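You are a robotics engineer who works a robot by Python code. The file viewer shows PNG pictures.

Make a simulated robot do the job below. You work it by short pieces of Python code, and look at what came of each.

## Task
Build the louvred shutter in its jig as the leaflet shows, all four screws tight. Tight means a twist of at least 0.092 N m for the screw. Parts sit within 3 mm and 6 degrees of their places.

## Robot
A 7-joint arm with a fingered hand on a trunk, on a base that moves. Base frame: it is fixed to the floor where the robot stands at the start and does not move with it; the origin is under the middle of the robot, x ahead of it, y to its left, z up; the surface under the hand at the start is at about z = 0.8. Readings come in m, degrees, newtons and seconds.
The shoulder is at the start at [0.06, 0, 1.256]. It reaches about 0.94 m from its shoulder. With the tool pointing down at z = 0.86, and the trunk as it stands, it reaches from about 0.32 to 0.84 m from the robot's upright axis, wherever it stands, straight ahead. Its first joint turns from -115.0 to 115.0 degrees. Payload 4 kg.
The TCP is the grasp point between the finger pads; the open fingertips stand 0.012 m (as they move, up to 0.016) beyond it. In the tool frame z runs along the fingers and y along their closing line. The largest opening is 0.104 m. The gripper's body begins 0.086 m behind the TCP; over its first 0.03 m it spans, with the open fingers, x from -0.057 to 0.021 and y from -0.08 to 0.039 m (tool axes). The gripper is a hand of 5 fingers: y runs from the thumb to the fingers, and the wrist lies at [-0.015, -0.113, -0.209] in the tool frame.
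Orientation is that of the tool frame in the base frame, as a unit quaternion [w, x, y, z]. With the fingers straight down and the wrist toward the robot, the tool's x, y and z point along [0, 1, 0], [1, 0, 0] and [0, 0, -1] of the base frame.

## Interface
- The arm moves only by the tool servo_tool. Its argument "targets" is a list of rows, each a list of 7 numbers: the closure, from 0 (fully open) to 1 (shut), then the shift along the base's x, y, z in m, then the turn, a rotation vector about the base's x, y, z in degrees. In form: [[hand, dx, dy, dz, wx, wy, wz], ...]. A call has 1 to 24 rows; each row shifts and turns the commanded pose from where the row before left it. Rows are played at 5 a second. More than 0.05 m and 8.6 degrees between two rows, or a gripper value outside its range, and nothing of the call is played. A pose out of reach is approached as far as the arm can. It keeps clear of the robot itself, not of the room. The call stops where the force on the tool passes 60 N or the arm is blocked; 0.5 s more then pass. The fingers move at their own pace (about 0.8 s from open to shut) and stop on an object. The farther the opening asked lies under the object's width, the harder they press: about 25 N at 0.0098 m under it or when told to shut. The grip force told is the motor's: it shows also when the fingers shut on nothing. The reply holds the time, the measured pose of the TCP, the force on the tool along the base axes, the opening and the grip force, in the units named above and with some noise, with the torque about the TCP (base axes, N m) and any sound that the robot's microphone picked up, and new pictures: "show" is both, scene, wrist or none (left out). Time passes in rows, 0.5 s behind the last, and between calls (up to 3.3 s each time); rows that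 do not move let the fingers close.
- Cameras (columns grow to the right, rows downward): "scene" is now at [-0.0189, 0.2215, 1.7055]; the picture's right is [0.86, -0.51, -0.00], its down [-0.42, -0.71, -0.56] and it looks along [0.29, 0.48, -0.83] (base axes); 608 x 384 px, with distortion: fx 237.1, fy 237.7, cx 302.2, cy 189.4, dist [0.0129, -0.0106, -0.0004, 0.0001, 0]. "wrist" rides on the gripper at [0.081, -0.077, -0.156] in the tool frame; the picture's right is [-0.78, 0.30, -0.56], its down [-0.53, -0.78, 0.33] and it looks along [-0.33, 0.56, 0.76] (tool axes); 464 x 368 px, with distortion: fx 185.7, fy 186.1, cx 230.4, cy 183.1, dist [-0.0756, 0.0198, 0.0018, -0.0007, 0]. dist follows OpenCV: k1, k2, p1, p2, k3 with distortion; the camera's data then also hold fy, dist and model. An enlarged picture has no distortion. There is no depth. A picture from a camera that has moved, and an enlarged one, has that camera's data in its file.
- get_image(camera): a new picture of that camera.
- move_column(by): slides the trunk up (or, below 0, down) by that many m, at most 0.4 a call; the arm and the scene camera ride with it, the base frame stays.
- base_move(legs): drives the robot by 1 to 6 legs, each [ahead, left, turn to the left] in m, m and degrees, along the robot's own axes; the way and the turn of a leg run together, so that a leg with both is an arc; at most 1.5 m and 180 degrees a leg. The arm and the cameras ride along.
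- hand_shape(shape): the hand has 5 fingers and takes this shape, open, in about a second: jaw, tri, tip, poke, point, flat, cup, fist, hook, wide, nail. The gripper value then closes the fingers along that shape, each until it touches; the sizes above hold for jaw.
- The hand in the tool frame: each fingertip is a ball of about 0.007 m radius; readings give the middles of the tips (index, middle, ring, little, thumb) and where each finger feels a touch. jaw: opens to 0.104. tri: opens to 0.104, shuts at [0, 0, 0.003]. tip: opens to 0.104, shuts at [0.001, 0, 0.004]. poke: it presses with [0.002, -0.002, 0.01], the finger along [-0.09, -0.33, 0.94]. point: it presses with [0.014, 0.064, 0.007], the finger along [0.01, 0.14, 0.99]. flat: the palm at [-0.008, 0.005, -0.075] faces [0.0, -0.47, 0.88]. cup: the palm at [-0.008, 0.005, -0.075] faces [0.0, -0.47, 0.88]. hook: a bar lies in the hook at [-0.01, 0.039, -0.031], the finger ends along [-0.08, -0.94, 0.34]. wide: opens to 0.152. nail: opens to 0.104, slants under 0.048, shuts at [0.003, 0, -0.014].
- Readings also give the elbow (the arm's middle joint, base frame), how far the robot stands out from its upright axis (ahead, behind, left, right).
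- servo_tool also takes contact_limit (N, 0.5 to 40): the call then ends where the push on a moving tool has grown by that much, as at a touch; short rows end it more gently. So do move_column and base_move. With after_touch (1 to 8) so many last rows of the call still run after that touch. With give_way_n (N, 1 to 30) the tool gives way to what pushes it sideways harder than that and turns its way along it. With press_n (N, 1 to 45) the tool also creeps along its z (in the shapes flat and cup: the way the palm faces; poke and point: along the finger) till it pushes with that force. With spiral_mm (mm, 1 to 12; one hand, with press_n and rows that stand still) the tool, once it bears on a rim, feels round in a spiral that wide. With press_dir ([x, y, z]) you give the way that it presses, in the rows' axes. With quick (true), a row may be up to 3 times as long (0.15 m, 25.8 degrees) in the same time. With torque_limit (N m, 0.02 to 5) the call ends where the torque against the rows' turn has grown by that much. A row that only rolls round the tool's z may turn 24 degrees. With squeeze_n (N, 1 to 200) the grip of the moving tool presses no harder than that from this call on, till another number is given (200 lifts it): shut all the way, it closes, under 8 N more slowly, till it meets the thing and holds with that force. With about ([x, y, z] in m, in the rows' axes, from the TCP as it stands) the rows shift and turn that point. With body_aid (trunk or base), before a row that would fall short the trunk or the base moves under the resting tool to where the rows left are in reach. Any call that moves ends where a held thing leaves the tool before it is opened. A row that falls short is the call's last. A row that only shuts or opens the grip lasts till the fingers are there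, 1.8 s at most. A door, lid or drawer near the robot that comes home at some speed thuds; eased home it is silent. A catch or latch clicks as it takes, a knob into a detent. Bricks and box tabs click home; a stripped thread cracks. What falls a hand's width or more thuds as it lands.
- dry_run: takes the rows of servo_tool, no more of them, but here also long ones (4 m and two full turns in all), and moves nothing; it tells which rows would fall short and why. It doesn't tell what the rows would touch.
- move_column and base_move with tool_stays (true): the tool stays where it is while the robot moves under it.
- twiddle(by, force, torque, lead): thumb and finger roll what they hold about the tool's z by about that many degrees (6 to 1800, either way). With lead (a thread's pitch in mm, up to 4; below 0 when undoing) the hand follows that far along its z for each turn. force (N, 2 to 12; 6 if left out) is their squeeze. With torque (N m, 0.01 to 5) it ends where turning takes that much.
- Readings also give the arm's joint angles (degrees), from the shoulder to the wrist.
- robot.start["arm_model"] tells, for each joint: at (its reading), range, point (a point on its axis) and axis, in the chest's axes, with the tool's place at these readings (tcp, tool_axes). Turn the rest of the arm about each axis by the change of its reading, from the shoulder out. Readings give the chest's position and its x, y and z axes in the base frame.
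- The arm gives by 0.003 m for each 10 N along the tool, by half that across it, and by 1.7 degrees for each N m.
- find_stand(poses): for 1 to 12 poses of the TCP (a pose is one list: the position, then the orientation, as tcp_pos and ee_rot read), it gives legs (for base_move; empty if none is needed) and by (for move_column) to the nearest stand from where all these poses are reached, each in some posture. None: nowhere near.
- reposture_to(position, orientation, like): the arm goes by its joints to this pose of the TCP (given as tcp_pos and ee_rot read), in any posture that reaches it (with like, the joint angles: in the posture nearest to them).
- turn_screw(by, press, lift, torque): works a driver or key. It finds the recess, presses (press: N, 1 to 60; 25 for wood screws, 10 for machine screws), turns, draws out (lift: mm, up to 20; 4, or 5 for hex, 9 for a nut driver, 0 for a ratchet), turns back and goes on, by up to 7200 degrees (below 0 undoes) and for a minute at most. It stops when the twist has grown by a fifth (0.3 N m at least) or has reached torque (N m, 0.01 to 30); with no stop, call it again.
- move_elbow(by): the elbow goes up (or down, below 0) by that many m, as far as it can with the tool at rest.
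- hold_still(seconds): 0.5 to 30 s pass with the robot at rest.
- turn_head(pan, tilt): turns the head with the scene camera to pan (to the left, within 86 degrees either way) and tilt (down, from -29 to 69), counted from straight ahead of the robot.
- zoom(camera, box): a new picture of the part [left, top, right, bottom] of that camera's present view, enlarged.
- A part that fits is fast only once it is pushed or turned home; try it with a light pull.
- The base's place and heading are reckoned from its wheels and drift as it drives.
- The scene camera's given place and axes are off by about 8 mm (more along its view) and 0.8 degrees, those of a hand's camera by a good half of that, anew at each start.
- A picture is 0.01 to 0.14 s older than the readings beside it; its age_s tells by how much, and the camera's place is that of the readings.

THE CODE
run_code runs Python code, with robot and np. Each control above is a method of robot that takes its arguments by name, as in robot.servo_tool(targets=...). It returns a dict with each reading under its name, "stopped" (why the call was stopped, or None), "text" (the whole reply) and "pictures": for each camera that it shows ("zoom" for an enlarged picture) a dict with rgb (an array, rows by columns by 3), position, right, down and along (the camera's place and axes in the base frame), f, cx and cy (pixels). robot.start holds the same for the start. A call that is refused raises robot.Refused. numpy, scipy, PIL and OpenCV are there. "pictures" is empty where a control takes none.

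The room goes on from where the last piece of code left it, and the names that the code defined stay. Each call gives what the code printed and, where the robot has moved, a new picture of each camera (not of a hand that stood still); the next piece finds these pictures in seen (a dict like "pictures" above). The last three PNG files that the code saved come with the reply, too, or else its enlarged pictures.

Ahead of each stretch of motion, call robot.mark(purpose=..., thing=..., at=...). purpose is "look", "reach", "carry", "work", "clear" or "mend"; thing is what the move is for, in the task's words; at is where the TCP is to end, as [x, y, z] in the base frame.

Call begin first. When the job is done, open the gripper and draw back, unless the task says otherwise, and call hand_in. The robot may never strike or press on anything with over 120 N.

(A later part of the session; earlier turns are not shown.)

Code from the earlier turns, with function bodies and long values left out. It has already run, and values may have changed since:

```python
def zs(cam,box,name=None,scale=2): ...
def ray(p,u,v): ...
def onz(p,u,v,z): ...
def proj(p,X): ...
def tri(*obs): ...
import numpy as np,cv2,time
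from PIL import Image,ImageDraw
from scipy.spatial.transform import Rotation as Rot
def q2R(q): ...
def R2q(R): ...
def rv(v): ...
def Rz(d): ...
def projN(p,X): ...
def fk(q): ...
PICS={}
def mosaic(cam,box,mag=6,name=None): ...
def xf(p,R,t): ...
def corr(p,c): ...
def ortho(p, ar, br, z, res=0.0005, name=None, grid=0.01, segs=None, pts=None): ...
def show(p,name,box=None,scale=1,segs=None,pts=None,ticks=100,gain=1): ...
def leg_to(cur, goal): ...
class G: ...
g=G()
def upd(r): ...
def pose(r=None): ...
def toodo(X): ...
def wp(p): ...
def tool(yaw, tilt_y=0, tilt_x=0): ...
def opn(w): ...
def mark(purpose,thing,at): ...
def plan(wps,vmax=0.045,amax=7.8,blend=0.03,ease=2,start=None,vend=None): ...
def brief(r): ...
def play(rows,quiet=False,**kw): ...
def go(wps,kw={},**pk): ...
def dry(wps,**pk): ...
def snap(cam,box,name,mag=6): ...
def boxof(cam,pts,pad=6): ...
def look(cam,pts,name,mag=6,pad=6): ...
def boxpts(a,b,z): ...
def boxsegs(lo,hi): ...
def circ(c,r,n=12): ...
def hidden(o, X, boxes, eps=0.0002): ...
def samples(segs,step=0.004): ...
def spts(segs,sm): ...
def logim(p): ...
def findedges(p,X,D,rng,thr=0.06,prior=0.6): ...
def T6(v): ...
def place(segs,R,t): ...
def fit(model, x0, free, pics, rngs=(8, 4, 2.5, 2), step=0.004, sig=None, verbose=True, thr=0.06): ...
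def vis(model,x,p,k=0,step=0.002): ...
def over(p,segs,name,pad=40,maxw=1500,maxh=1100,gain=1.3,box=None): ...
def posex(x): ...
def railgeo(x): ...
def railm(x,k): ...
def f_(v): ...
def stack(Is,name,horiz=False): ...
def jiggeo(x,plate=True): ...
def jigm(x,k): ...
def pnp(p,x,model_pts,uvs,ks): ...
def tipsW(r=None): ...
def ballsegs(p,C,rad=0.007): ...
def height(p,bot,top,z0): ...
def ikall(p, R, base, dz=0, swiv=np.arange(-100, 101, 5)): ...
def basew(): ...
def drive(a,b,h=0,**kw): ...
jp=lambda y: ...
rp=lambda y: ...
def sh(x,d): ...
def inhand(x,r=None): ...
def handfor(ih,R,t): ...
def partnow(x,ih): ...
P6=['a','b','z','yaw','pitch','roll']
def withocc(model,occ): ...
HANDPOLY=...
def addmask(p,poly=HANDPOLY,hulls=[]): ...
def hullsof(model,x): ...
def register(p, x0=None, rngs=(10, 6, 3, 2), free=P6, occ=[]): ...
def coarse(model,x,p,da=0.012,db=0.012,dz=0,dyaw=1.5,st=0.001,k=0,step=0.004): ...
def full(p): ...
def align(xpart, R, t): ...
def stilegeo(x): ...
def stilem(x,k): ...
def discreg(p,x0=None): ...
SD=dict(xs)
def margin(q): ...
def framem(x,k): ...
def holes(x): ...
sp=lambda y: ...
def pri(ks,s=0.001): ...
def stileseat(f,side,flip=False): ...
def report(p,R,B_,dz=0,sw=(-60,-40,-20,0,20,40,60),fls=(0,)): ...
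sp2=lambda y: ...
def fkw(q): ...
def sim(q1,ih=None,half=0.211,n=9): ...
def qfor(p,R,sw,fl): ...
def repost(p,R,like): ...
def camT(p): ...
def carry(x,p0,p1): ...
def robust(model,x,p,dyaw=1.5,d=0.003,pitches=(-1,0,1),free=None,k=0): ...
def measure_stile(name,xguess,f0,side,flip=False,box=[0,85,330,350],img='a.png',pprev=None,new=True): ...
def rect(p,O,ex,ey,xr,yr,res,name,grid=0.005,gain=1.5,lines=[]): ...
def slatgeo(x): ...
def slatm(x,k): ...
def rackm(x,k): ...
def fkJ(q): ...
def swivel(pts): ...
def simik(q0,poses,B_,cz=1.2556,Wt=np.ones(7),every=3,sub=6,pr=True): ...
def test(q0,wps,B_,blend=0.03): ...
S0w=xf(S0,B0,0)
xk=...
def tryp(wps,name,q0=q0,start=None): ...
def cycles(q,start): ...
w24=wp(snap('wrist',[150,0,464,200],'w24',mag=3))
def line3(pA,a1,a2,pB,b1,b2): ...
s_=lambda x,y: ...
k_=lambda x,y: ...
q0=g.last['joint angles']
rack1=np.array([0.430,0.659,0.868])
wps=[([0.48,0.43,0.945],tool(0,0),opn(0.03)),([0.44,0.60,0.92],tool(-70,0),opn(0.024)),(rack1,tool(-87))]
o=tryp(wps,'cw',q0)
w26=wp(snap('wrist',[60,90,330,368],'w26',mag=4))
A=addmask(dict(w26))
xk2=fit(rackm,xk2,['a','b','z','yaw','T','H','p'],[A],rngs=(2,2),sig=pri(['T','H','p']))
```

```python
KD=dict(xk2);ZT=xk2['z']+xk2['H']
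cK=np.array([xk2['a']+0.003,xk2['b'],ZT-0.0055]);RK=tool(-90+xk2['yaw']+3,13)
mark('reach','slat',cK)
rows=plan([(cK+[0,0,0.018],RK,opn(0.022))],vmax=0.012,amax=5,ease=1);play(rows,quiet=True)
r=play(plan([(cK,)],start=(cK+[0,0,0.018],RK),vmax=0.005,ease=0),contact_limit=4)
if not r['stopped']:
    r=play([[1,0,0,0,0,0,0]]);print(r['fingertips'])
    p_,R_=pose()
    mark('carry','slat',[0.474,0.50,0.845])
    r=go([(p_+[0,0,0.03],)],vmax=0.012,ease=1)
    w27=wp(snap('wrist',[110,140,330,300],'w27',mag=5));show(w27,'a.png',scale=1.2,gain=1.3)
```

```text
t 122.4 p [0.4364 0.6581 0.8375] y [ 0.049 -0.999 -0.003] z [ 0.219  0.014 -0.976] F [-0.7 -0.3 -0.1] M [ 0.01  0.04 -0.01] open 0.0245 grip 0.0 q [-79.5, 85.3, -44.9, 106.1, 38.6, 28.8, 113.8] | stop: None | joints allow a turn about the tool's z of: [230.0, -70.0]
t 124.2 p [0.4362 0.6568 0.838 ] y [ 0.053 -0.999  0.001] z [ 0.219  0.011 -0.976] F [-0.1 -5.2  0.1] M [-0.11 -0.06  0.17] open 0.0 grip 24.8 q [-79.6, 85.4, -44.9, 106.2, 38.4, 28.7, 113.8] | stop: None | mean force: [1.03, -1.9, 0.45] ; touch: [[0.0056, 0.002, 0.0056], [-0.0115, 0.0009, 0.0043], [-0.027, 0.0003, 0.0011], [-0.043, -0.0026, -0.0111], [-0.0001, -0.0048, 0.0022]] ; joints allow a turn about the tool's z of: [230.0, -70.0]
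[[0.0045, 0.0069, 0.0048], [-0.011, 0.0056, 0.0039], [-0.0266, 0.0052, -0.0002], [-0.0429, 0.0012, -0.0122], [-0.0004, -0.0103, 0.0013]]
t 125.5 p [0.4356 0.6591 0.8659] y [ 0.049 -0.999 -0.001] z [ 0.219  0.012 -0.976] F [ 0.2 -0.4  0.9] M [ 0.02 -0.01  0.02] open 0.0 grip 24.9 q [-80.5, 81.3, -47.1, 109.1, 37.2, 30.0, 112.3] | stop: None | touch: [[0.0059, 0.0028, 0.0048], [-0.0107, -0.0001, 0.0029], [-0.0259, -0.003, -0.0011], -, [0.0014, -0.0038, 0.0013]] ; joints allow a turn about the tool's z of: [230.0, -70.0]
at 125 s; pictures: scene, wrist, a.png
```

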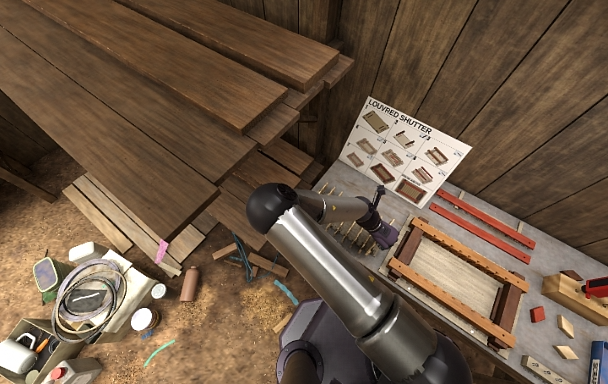

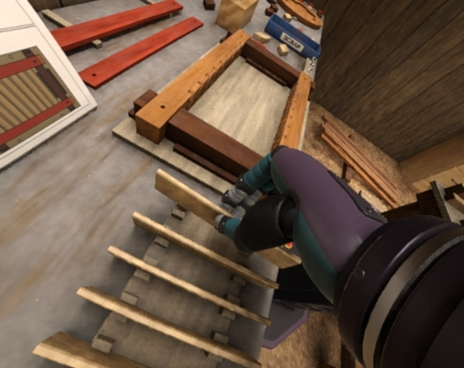

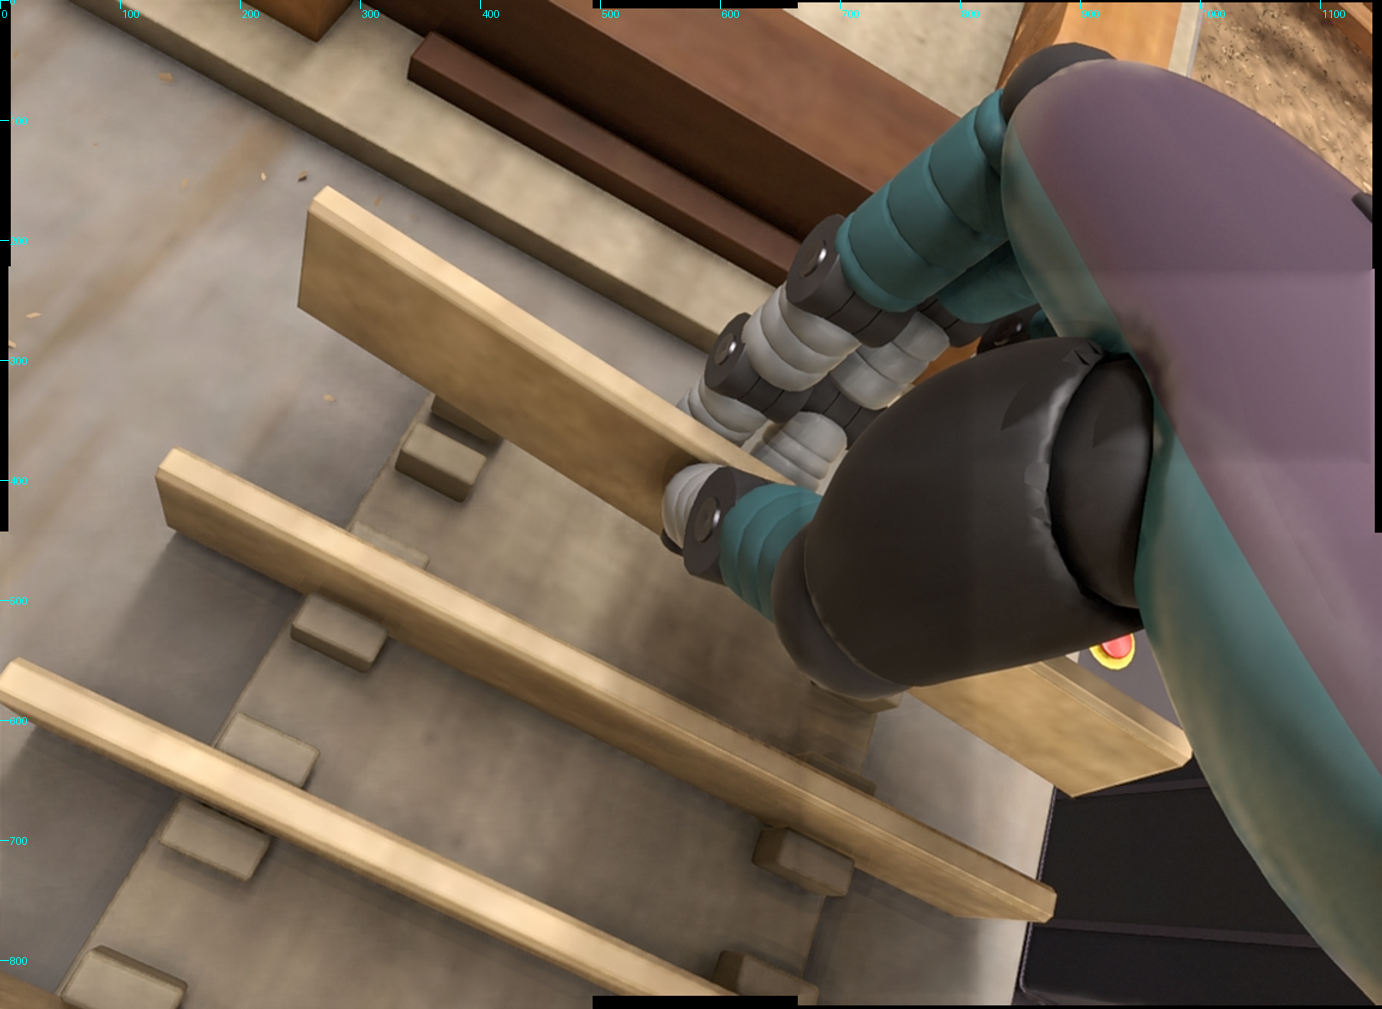

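```python
HP2=np.array([(220,204),(228,190),(236,178),(246,165),(272,146),(295,145),(335,165),(370,195),(392,215),(464,205),(464,368),(350,368),(333,320),(325,295),(304,262),(294,240),(258,249),(246,250),(234,238),(215,230),(213,220),(220,213),(240,217),(232,210)],float)
kp=lambda y:[[y['L']/2,y['T']/2,y['H']],[y['L']/2,-y['T']/2,y['H']],[y['L']/2,y['T']/2,0],[-y['L']/2,y['T']/2,y['H']],[-y['L']/2,y['T']/2,0]]
KD={k:xk2[k] for k in P6+['L','T','H']}
x27=pnp(w27,dict(KD,z=0.84,yaw=-6),kp,np.array([(309,204),(328,186),(298,306),(1183,765),(1073,797)])/1.2,P6)
A=addmask(dict(w27),HP2)
x27=fit(slatm,x27,P6,[A],rngs=(4,2,2),step=0.003)
x27f=fit(slatm,x27,P6+['T','H'],[A],rngs=(2,2),step=0.003)
ih=inhand(x27);print(ih[1]+ih[0]@[0,0,0.025],ih[0])
I=over(w27,vis(slatm,x27,w27),None,box=full(w27));im=np.array(I);mk=cv2.resize(A['mask'].astype(np.uint8),I.size);im[mk>0]=im[mk>0]*0.6+[0,0,80];Image.fromarray(im).save('a.png')
```

```text
pnp [-1.6  1.6  1.7 -1.1 -0.1 -0.6 -0.1 -0.5  0.1  0.5]
n [138] med 0.2 in 0.88 a=0.4301(0.0001) b=0.6628(0.0001) z=0.8390(0.0002) yaw=-5.8407(0.1137) pitch=2.4072(0.2529) roll=4.8144(0.0981)
n [137] med 0.09 in 0.96 a=0.4302(0.0001) b=0.6627(0.0001) z=0.8389(0.0003) yaw=-5.9142(0.1031) pitch=2.5940(0.2274) roll=5.0203(0.3199) T=0.0063(0.0001) H=0.0321(0.0004)
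[-0.0049 -0.0018  0.001 ] [[ 0.9545  0.1677  0.2465]
 [ 0.1503 -0.9847  0.0879]
 [ 0.2575 -0.0468 -0.9651]]
at 125 s; pictures: a.png
```

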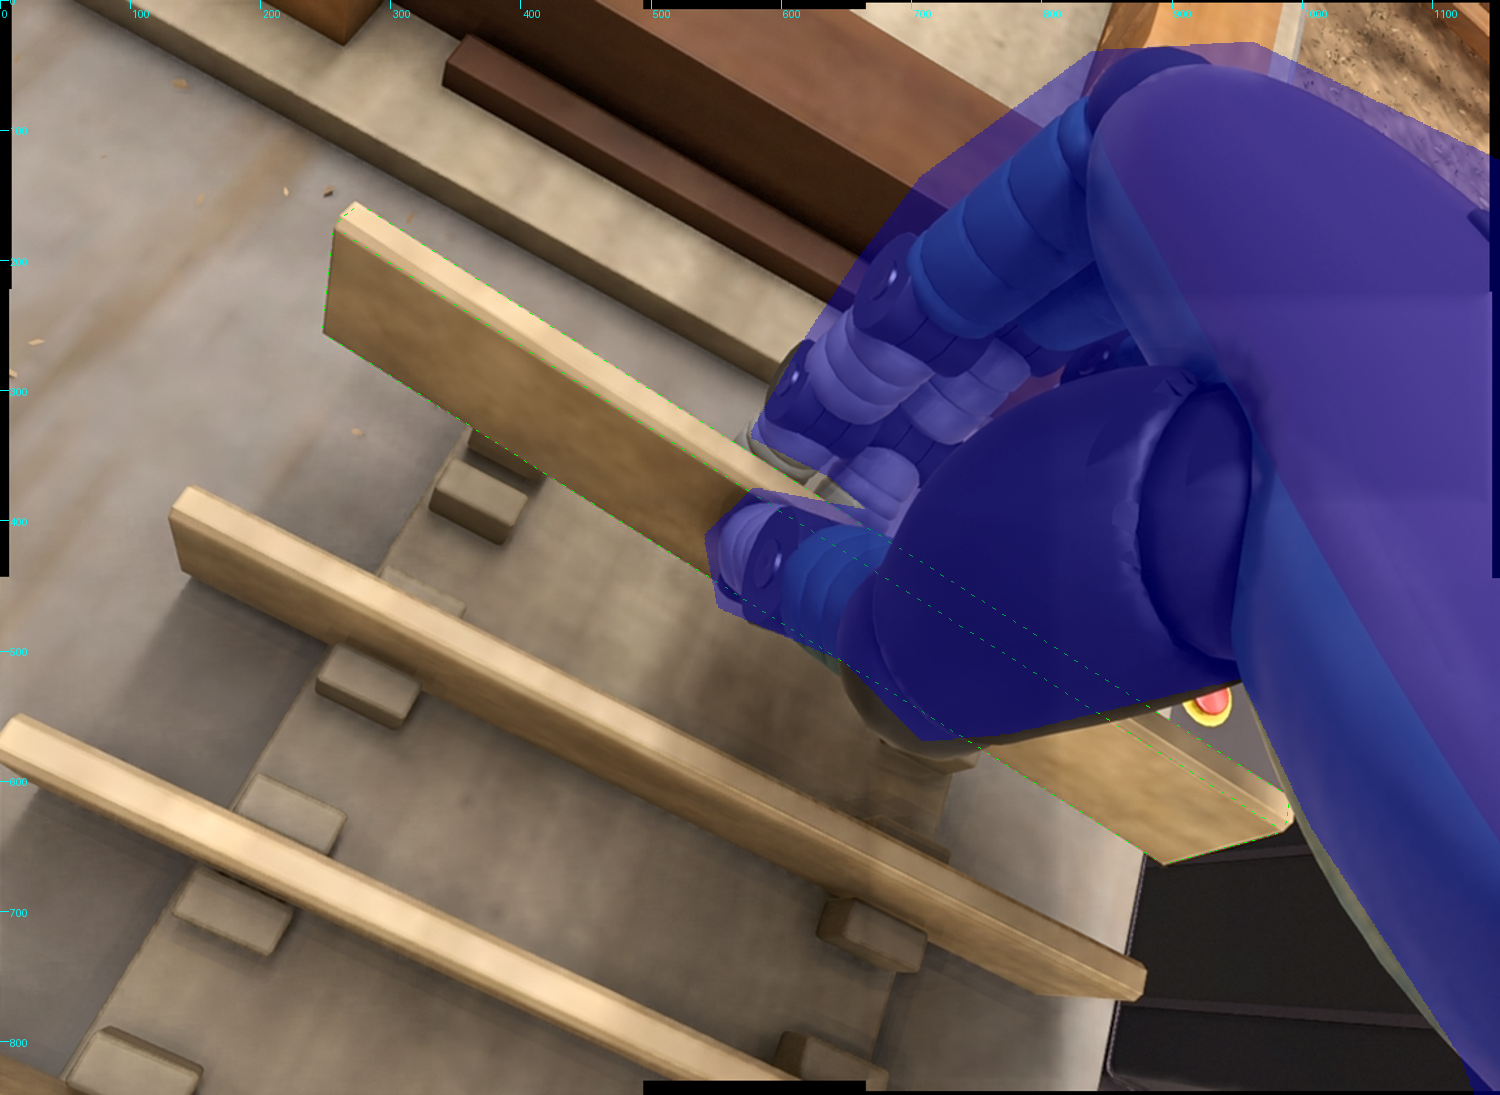

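```python
src14=r'''
GT=np.tan(np.radians(50));GX0=-0.1452;GWD=0.0094;GPITCH=0.03205;GD=0.008
def stile2geo(gs,x):
    L,W,H,c=SD['L']/2,x['sW']/2,x['sH'],SD['c'];A=np.array;S=[];yi=gs*W;yb=gs*(W-x['gd'])
    S.append((A([-L,-yi,H]),A([L,-yi,H])))
    for s in(-L,L): S.append((A([s,-W,H]),A([s,W,H])))
    S.append((A([-0.155,yi,0]),A([0.155,yi,0])))
    xs=[-0.155]
    for k in range(9):
        lo=x['gx0']+k*x['gp'];up=lo+GWD;xs+=[lo-0.0042,up+0.0005]
        S.append((A([up-0.0001,yi,H]),A([up-0.0001,yb,H])));S.append((A([lo+0.001,yb,H]),A([up,yb,H])))
        S.append((A([lo,yi,0.0333]),A([lo+0.0301/GT,yi,0.0032])));S.append((A([up,yi,0.0333]),A([up+0.0301/GT,yi,0.0032])))
    xs.append(0.155)
    for i in range(0,len(xs),2): S.append((A([xs[i],yi,H]),A([xs[i+1],yi,H])))
    S+=circ([c,0,H],0.0029)+circ([-c,0,H],0.0029)
    return S,[([-L,-W,0],[L,W,H])]
def louvm(x,k):
    S=[];B=[];R=Rz(90)
    for sa in(-1,1):
        s,b=stile2geo(sa,x);t=np.array([sa*x['sep']/2,sa*x['sdb']/2,0]);S+=place(s,Rz(90+sa*x['sdy']/2),t)
        for lo,hi in b: p,q=R@lo+t,R@hi+t;B.append((np.minimum(p,q),np.maximum(p,q)))
    for sb in(-1,1): B.append(([-0.131,sb*0.1758-0.018,0],[0.131,sb*0.1758+0.018,x['sH']-0.0005]))
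    return S,B,*posex(x)
def slatseat(f,k,s=0):
    R,t=posex(f);c=np.array([0,f['gx0']+GWD/2+(0.0333-0.0051)/GT+k*f['gp'],0.0051]);Rs=R@Rz(np.degrees(np.arctan2(f['sdb'],f['sep']-0.02)))@rv([40,0,0])
    return Rs,R@c+t+Rs[:,2]*s
def slathull(f,k,s=0):
    R,t=slatseat(f,k,s);return boxpts([-0.089,0.089],[-0.0035,0.0035],[0,0.033])@R.T+t
'''
exec(src14)
LW=dict(a=0.4715,b=0.3805,z=0.815,yaw=-0.23,pitch=0,roll=0,sep=0.1956,sdb=0,sdy=0,sW=0.035,sH=0.0353,gd=GD,gx0=GX0,gp=GPITCH)
for nm in('w23','w25'):
    w=wp(PICS[nm]);A=addmask(dict(w));l=coarse(louvm,LW,A,0.005,0.005,dz=0.004,dyaw=0.5,step=0.006);l=fit(louvm,l,P6,[A],rngs=(4,2))
    d=['sep','sdb','sW','sH','gd','gx0','gp'];l=fit(louvm,l,P6+d,[A],rngs=(2,2),sig=dict(pri(d),gp=0.00003))
over(w,vis(louvm,l,w),'a.png',box=full(w))
Rs_,ts_=slatseat(LW,8,0.050);pT,RT=handfor(ih,Rs_,ts_);print(pT,RT)
p_,R_=pose()
wps=[(p_+[0.005,-0.02,0.04],),(pT+Rs_[:,2]*0.015+[0,0.02,0.012],RT),(pT,)]
tryp(wps,'in',g.last['joint angles']);dry(wps)
```

```text
n [462] med 0.32 in 0.94 a=0.4726(0.0001) b=0.3813(0.0001) z=0.8163(0.0001) yaw=-0.3662(0.0271) pitch=0.0814(0.0253) roll=0.1193(0.0260)
n [466] med 0.19 in 0.97 a=0.4719(0.0002) b=0.3809(0.0002) z=0.8156(0.0002) yaw=-0.2401(0.0256) pitch=0.3948(0.0520) roll=0.0429(0.0269) sep=0.1950(0.0002) sdb=-0.0013(0.0001) sW=0.0351(0.0001) sH=0.0354(0.0001) gd=0.0080(0.0001) gx0=-0.1452(0.0001) gp=0.0320(0.0000)
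n [579] med 0.19 in 0.87 a=0.4723(0.0000) b=0.3792(0.0000) z=0.8144(0.0000) yaw=-0.2944(0.0114) pitch=-0.0509(0.0486) roll=0.0371(0.0287)
n [580] med 0.16 in 0.88 a=0.4723(0.0000) b=0.3785(0.0003) z=0.8145(0.0003) yaw=-0.2880(0.0129) pitch=-0.0460(0.0539) roll=0.0614(0.0344) sep=0.1955(0.0002) sdb=-0.0001(0.0001) sW=0.0350(0.0001) sH=0.0353(0.0001) gd=0.0081(0.0001) gx0=-0.1446(0.0003) gp=0.0321(0.0000)
[0.4766 0.4696 0.8787] [[ 0.9544  0.147   0.2598]
 [-0.0339 -0.8114  0.5835]
 [ 0.2966 -0.5657 -0.7695]]
in 9 maxerr 0.6 minmargin 29 [ 23.  58.   5. 117.  -3. -12.  75.] 5
9 every row is in reach
fingertips at the last pose, as now bent (base frame): [[0.245, 0.626, 0.873], [0.23, 0.621, 0.87], [0.215, 0.613, 0.871], [0.201, 0.602, 0.877], [0.234, 0.634, 0.884]]
at 125 s; pictures: scene, wrist, a.png
```

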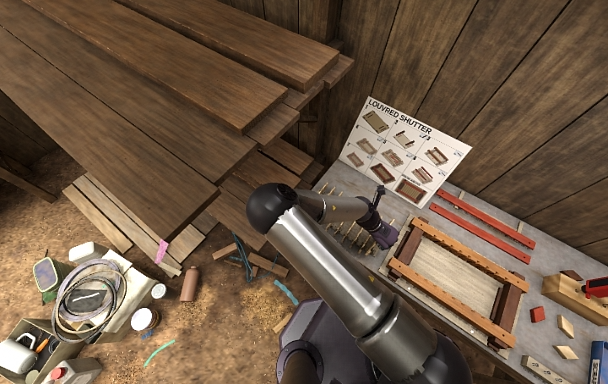

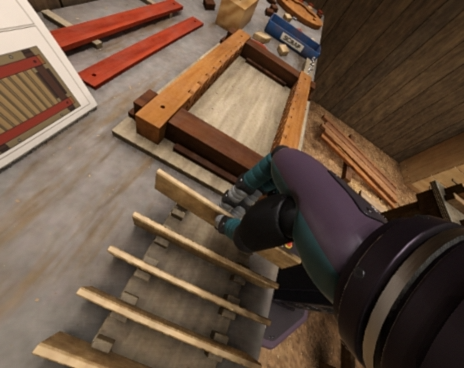

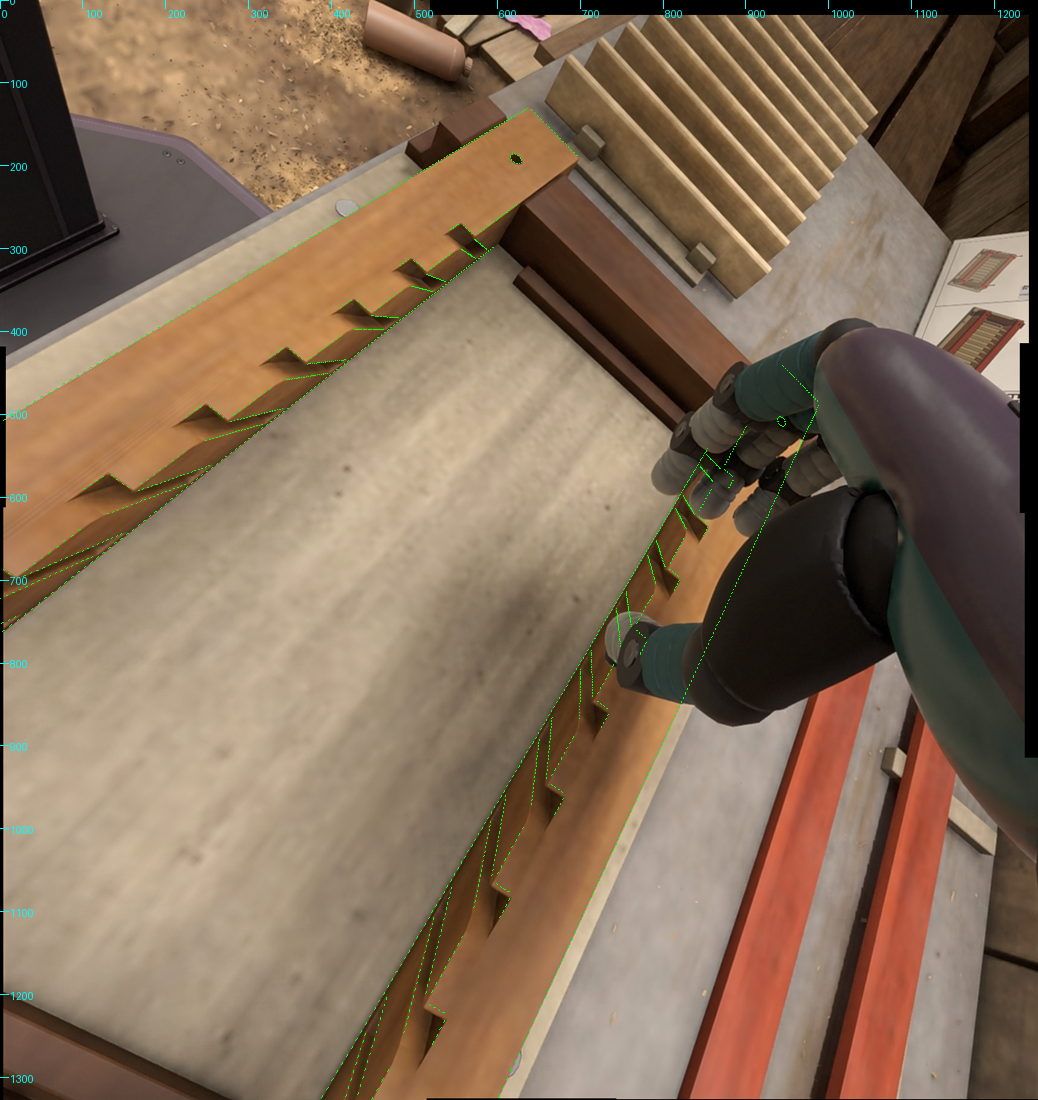

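```python
LW=dict(LW,sep=0.1955,gp=0.03205,gx0=-0.1450)
def regto(p,x,x0):
    R1,t1=posex(x);R0,t0=posex(x0);R=R0@R1.T;return xf(p,R,t0-R@t1)
Ps=[]
for nm,poly in(('w25',HANDPOLY),('w26',HANDPOLY)):
    w=wp(PICS[nm]);A=addmask(dict(w),poly);l=coarse(louvm,LW,A,0.005,0.005,dz=0.004,dyaw=0.5,step=0.006);l=fit(louvm,l,P6,[A],rngs=(4,2,2));Ps.append(regto(A,l,LW))
sc=look('scene',boxpts([0.33,0.62],[0.15,0.62],[0.8,0.85]),'s8')
l=coarse(louvm,dict(LW,a=0.468,b=0.388,z=0.802,yaw=-1.0),sc,0.012,0.012,dz=0.006,dyaw=1,st=0.0015,step=0.006);l=fit(louvm,l,P6,[sc],rngs=(4,2,2))
l=fit(louvm,l,P6+['sep','sdb','sdy'],[sc],rngs=(2,2))
xk3=dict(xk2,ids=[0,1,2])
xk3=fit(rackm,xk3,['a','b','z','yaw'],Ps,rngs=(8,4,2));xk3=fit(rackm,xk3,['a','b','z','yaw','L','H','p'],Ps,rngs=(3,2,2))
stack([over(P_,vis(rackm,xk3,P_),None,maxw=750,maxh=750) for P_ in Ps],'a.png',True)
```

```text
n [580] med 0.19 in 0.89 a=0.4723(0.0000) b=0.3790(0.0000) z=0.8145(0.0000) yaw=-0.2898(0.0113) pitch=-0.0750(0.0471) roll=0.0259(0.0273)
n [345] med 0.16 in 0.99 a=0.4754(0.0001) b=0.3793(0.0002) z=0.8164(0.0002) yaw=-0.2412(0.0314) pitch=-0.2786(0.1062) roll=-0.1109(0.0615)
n [721] med 0.19 in 0.99 a=0.4704(0.0002) b=0.3823(0.0001) z=0.7949(0.0003) yaw=-1.4236(0.0200) pitch=0.0994(0.0358) roll=0.2664(0.0394)
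n [721] med 0.16 in 0.99 a=0.4704(0.0003) b=0.3822(0.0003) z=0.7948(0.0007) yaw=-1.4184(0.0541) pitch=0.3442(0.1074) roll=0.2643(0.1012) sep=0.1960(0.0003) sdb=-0.0005(0.0003) sdy=-0.0618(0.0338)
n [331, 279] med 0.73 in 0.6 a=0.4284(0.0001) b=0.6574(0.0000) z=0.8099(0.0000) yaw=-0.7048(0.0225)
n [335, 280] med 0.71 in 0.61 a=0.4289(0.0001) b=0.6572(0.0001) z=0.8098(0.0001) yaw=-0.6922(0.0230) L=0.1758(0.0001) H=0.0327(0.0001) p=0.0375(0.0000)
at 125 s; pictures: a.png
```

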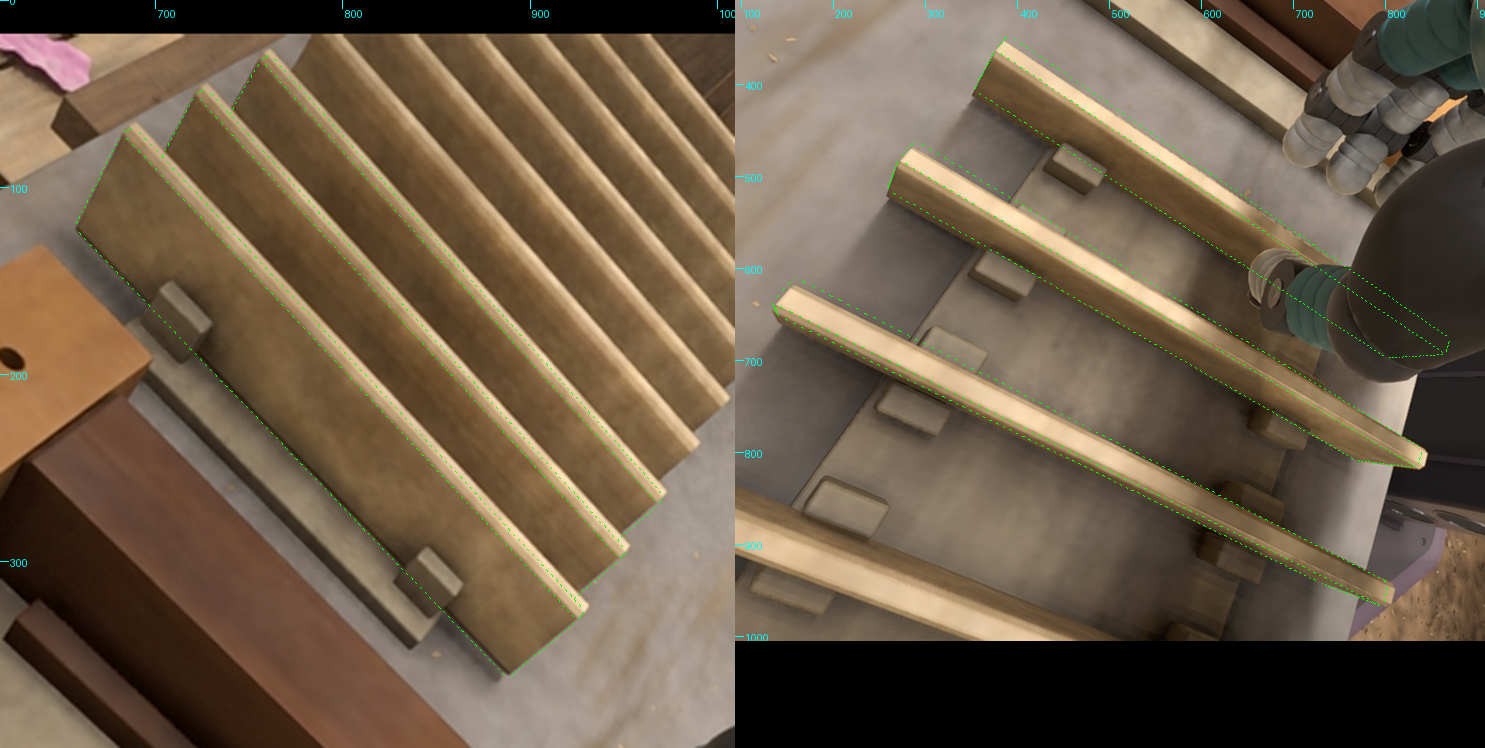

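```python
KD.update(L=0.1757,T=0.0061,H=0.0324)
x27=fit(slatm,dict(x27,L=KD['L'],T=KD['T'],H=KD['H']),P6,[addmask(dict(w27),HP2)],rngs=(3,2),step=0.003);ih=inhand(x27)
LW.update(a=0.474,b=0.3795,z=0.8155)
Rs_,ts_=slatseat(LW,8,0.053);pT,RT=handfor(ih,Rs_,ts_)
wps=[(p_+[0.005,-0.02,0.04],),(pT+Rs_[:,2]*0.012+[0,0.02,0.012],RT),(pT,)]
mark('carry','slat',pT-Rs_[:,2]*0.05)
r=go(wps,vmax=0.035,blend=0.02)
def measure_slat(name,xprev,pprev,k,f0,done=[],img='a.png',new=True,box=[70,60,330,345]):
    w=wp(snap('wrist',box,name,mag=4) if new else PICS[name])
    A=addmask(dict(w),HP2);xg=carry(xprev,wp(PICS[pprev]),w)
    x=robust(slatm,xg,A,dyaw=1.0,d=0.002,pitches=(0,))
    hl=hullsof(slatm,x)
    A=addmask(dict(w),HP2,hulls=hl+[slathull(f0,j) for j in done])
    f=coarse(louvm,f0,A,0.005,0.005,dz=0.004,dyaw=0.5,step=0.006);f=fit(louvm,f,P6,[A],rngs=(4,2),verbose=False)
    A=addmask(dict(w),HP2,hulls=hl+[slathull(f,j) for j in done])
    f=fit(louvm,f,P6+['sep','sdb'],[A],rngs=(2,2),sig=dict(sep=0.0003,sdb=0.0005))
    Rs,ts=slatseat(f,k);R,t=posex(x)
    for s,n in((1,'far '),(-1,'near')): print(n,'end (length, across, out) mm',(1000*Rs.T@(R@[s*x['L']/2,0,0]+t-(Rs@[s*x['L']/2,0,0]+ts))).round(1))
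    print('rot',np.degrees(Rot.from_matrix(Rs.T@R).as_rotvec()).round(2))
    if img: over(w,vis(slatm,x,w)+vis(louvm,f,w),img,box=full(w),gain=1.2)
    return x,f
x28,f28=measure_slat('w28',x27,'w27',8,LW)
```

```text
n [138] med 0.17 in 0.95 a=0.4304(0.0001) b=0.6632(0.0001) z=0.8402(0.0002) yaw=-5.8572(0.1279) pitch=2.4771(0.2834) roll=4.5571(0.0938)
t 128.0 p [0.4787 0.4658 0.8824] y [ 0.146 -0.808 -0.571] z [ 0.266  0.588 -0.764] F [-0.6  0.7  0. ] M [ 0.02  0.01 -0.02] open 0.0 grip 24.3 q [23.2, 56.4, 3.8, 118.6, -11.4, -11.9, 82.4] | stop: None | touch: [[0.0069, 0.0036, 0.0048], [-0.0098, 0.0004, 0.0027], [-0.0255, -0.0027, -0.0011], [-0.0408, -0.0031, -0.0128], [-0.0003, -0.0043, 0.002]] ; joints allow a turn about the tool's z of: [180.0, -360.0]
n [100] med 0.26 in 0.96 a=0.4747(0.0002) b=0.4857(0.0001) z=0.8608(0.0003) yaw=-0.4758(0.1085) pitch=-0.0654(0.5068) roll=40.8703(0.1557)
n [424] med 0.19 in 0.93 a=0.4725(0.0001) b=0.3782(0.0001) z=0.8150(0.0002) yaw=-0.5090(0.0180) pitch=-0.1843(0.0598) roll=-0.3887(0.0565) sep=0.1961(0.0001) sdb=-0.0009(0.0002)
far  end (length, across, out) mm [ 1.6  2.  52.2]
near end (length, across, out) mm [ 1.6  1.5 53.1]
rot [1.26 0.3  0.16]
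at 128 s; pictures: scene, wrist, a.png
```

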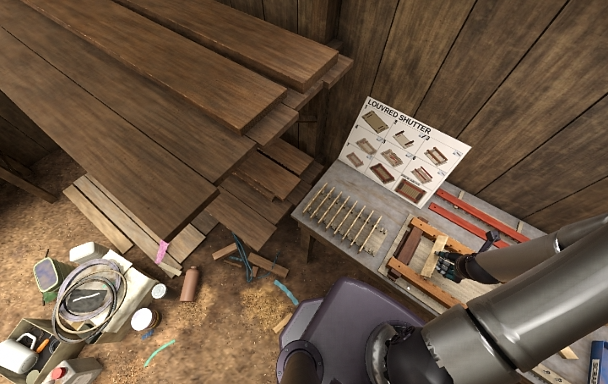

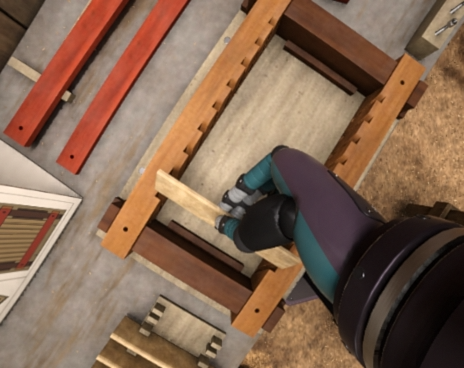

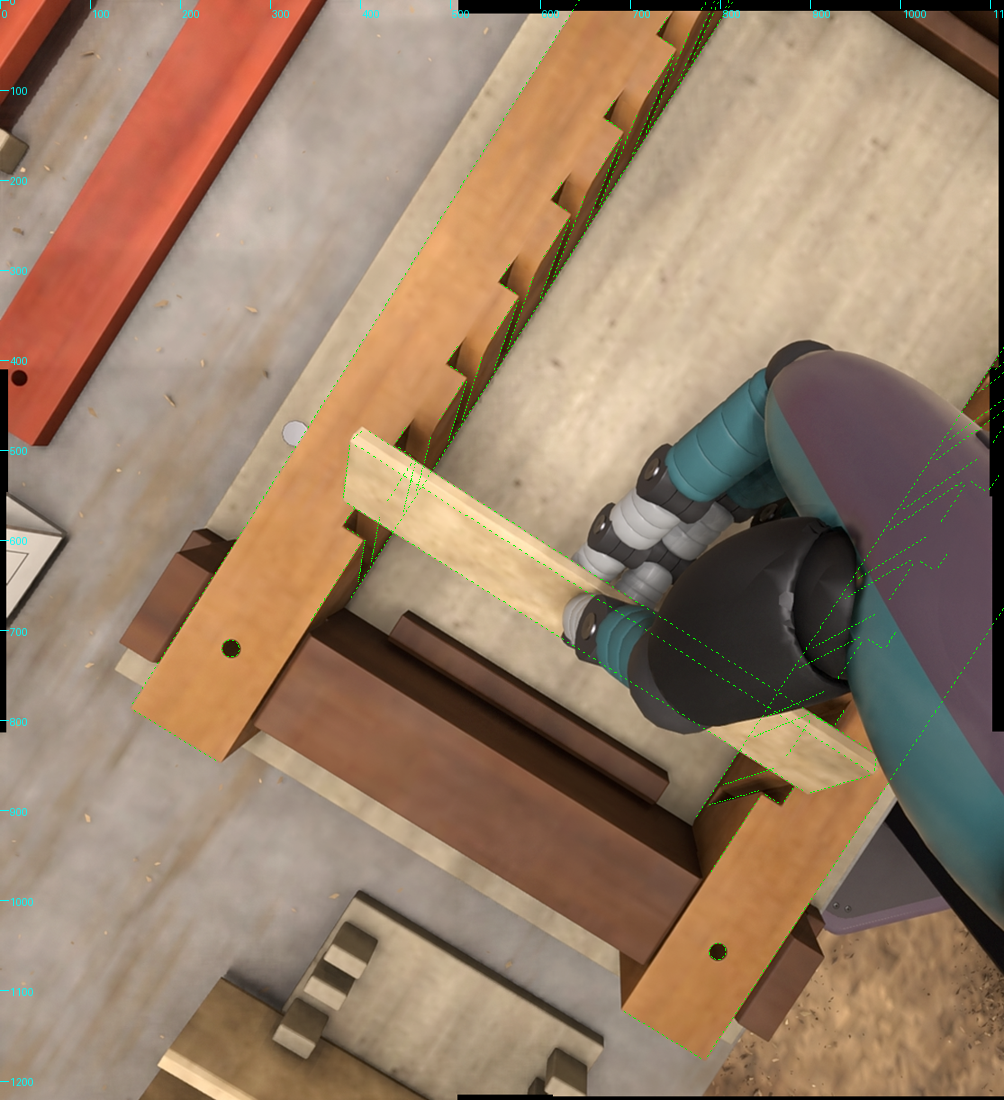

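```python
def slatpose(x,f,k,s,dx=0,phi=0,dy=0):
    Rs,ts=slatseat(f,k,s);return align(x,Rs@rv([0,phi,0]),ts+Rs[:,0]*dx+Rs[:,1]*dy)
pT,RT=slatpose(x28,f28,8,0.047,-0.0010,2.0)
mark('work','slat',pT)
r=play(plan([(pT,RT)],vmax=0.004,amax=1.5,ease=0),contact_limit=3)
x29,f29=measure_slat('w29',x28,'w28',8,f28,box=[90,20,430,345])
w=wp(PICS['w29']);Rs_,ts_=slatseat(f29,8,0.04)
def ends(w,f,k,name,segs=None):
    Rs,ts=slatseat(f,k,0.036);Is=[]
    for s in(1,-1):
        uv=projN(w,ts+Rs[:,0]*s*0.088)[0];Is.append(show(w,None,[uv[0]-70,uv[1]-75,uv[0]+70,uv[1]+65],5,segs=segs,ticks=0,gain=1.2))
    stack(Is,name,True)
ends(w,f29,8,'b.png')
```

```text
t 129.6 p [0.4775 0.4696 0.8761] y [ 0.145 -0.816 -0.56 ] z [ 0.236  0.578 -0.781] F [ 0.5  0.3 -0.3] M [0.   0.01 0.  ] open 0.0 grip 25.3 q [20.2, 56.8, 2.1, 118.0, -10.1, -10.7, 82.3] | stop: None | touch: [[0.0062, 0.0031, 0.0045], [-0.0099, 0.0006, 0.0033], [-0.0263, -0.0025, -0.0011], [-0.0408, -0.0042, -0.0131], [-0.0006, -0.0035, 0.002]] ; joints allow a turn about the tool's z of: [170.0, -360.0]
n [99] med 0.21 in 0.94 a=0.4727(0.0002) b=0.4882(0.0001) z=0.8538(0.0002) yaw=1.0103(0.1031) pitch=1.6440(0.5115) roll=39.9210(0.1373)
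n [685] med 0.16 in 0.93 a=0.4734(0.0000) b=0.3777(0.0001) z=0.8135(0.0001) yaw=-0.3263(0.0069) pitch=-0.2983(0.0402) roll=-0.1323(0.0137) sep=0.1959(0.0001) sdb=-0.0009(0.0001)
far  end (length, across, out) mm [-1.   0.3 42.2]
near end (length, across, out) mm [-0.9  0.3 50. ]
rot [0.03 2.54 0.01]
at 130 s; pictures: scene, wrist, a.png, b.png
```

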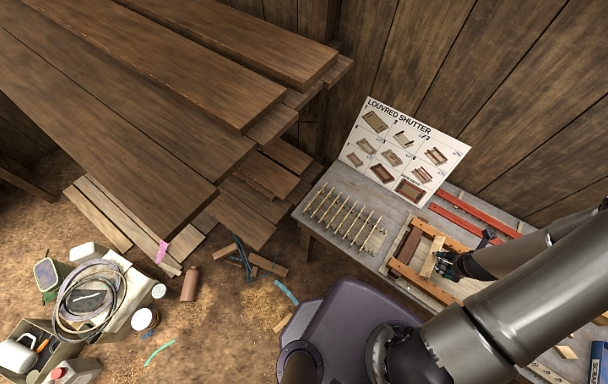

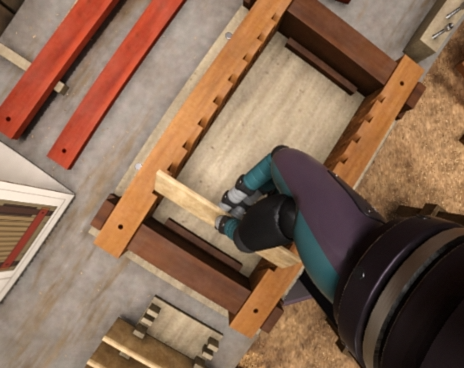

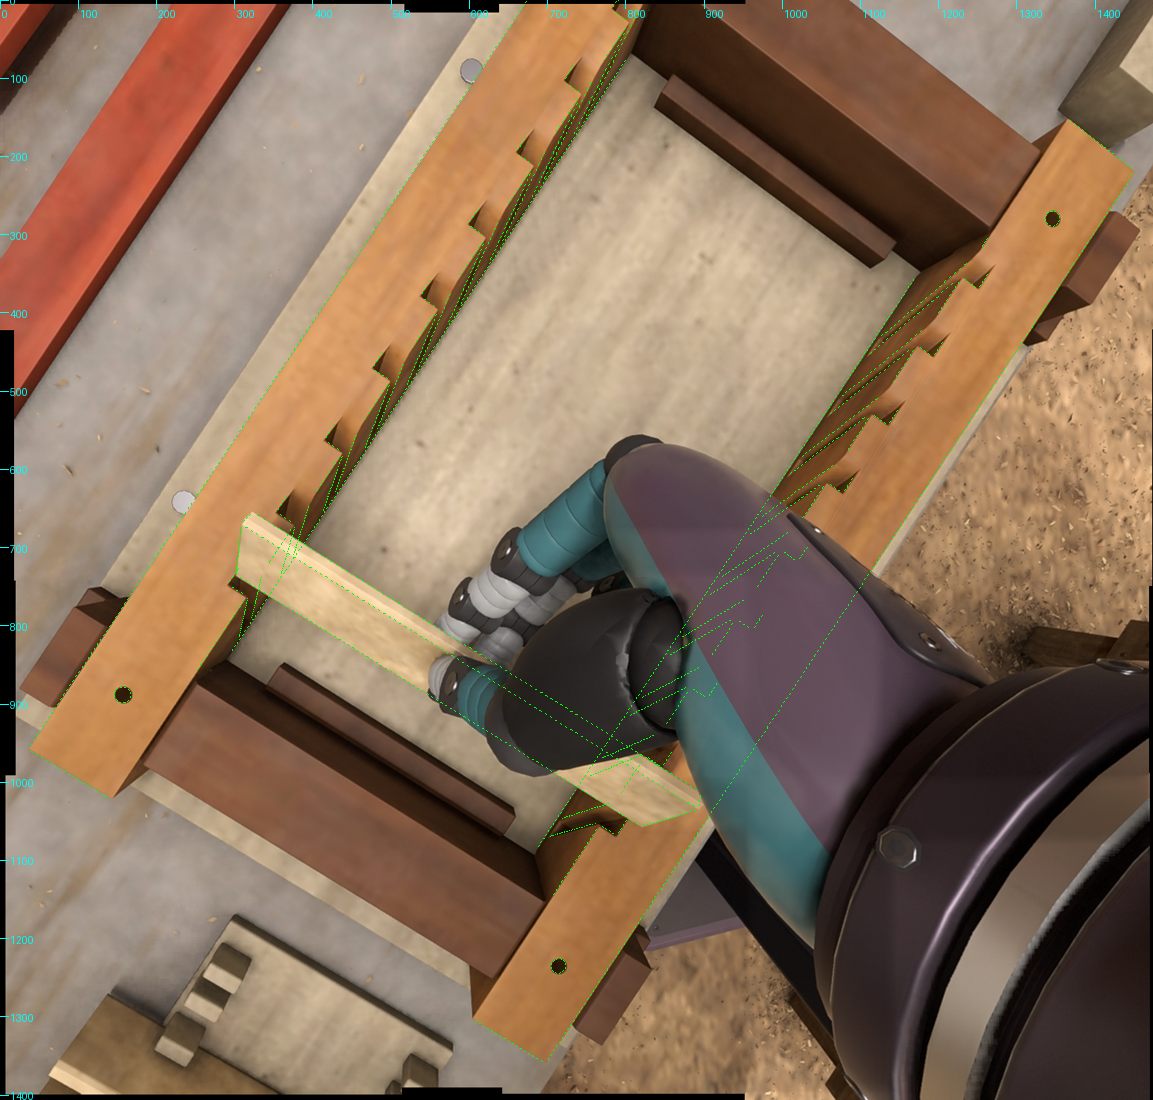

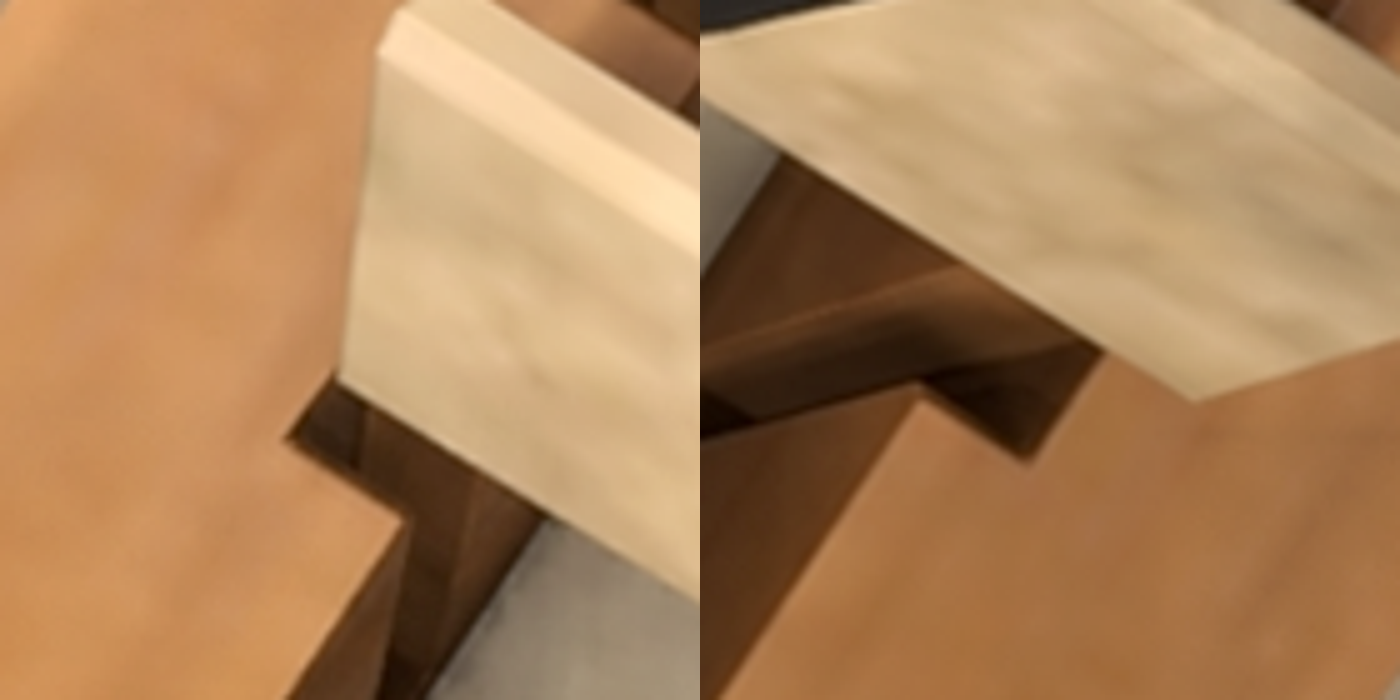

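```python
def insert(x,f,k,send=0.003,first=False,lim=4):
    W_=[(0.047,-0.001,2.0)] if first else []
    W_+=[(0.041,-0.001,2.0),(0.039,0.0004,1.7),(0.033,0.0003,0.0),(send,0.0,0.0)]
    wps=[slatpose(x,f,k,s,dx,phi) for s,dx,phi in W_]
    mark('work','slat',wps[-1][0])
    p0,R0=pose();rows=[];st=(p0,R0)
    for i,wpt in enumerate(wps):
        rows+=plan([wpt],start=st,vmax=0.004 if i<len(wps)-1 else 0.005,amax=1.2,ease=0);st=wpt
    r=play(rows,contact_limit=lim);print('short by mm',(1000*(pose()[0]-wps[-1][0])).round(1));return r
r=insert(x29,f29,8)
w30=wp(snap('wrist',[90,120,330,330],'w30',mag=4));show(w30,'a.png',scale=1.2,gain=1.2)
```

```text
t 131.7 p [0.4764 0.4799 0.8614] y [ 0.131 -0.824 -0.551] z [ 0.272  0.564 -0.78 ] F [-2.2  0.3  0. ] M [-0.01  0.05 -0.07] open 0.0 grip 25.2 q [15.0, 59.4, -1.0, 118.5, -10.9, -15.5, 88.8] | stop: stopped in row 8: the force on the tool changed by as much as was asked; the commanded pose now lies on the row's line, as far along as the tool got | touch: [[0.0077, 0.0034, 0.0051], [-0.0113, -0.0001, 0.0041], [-0.0256, -0.0025, 0.0001], [-0.0411, -0.0044, -0.0095], [0.0001, -0.0044, 0.0014]] ; joints allow a turn about the tool's z of: [180.0, -360.0] ; stopped in row 8: the force on the tool changed by as much as was asked; the commanded pose now lies on the row's line, as far along as the tool got
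short by mm [ -1.2 -17.   18.4]
at 132 s; pictures: scene, wrist, a.png
```

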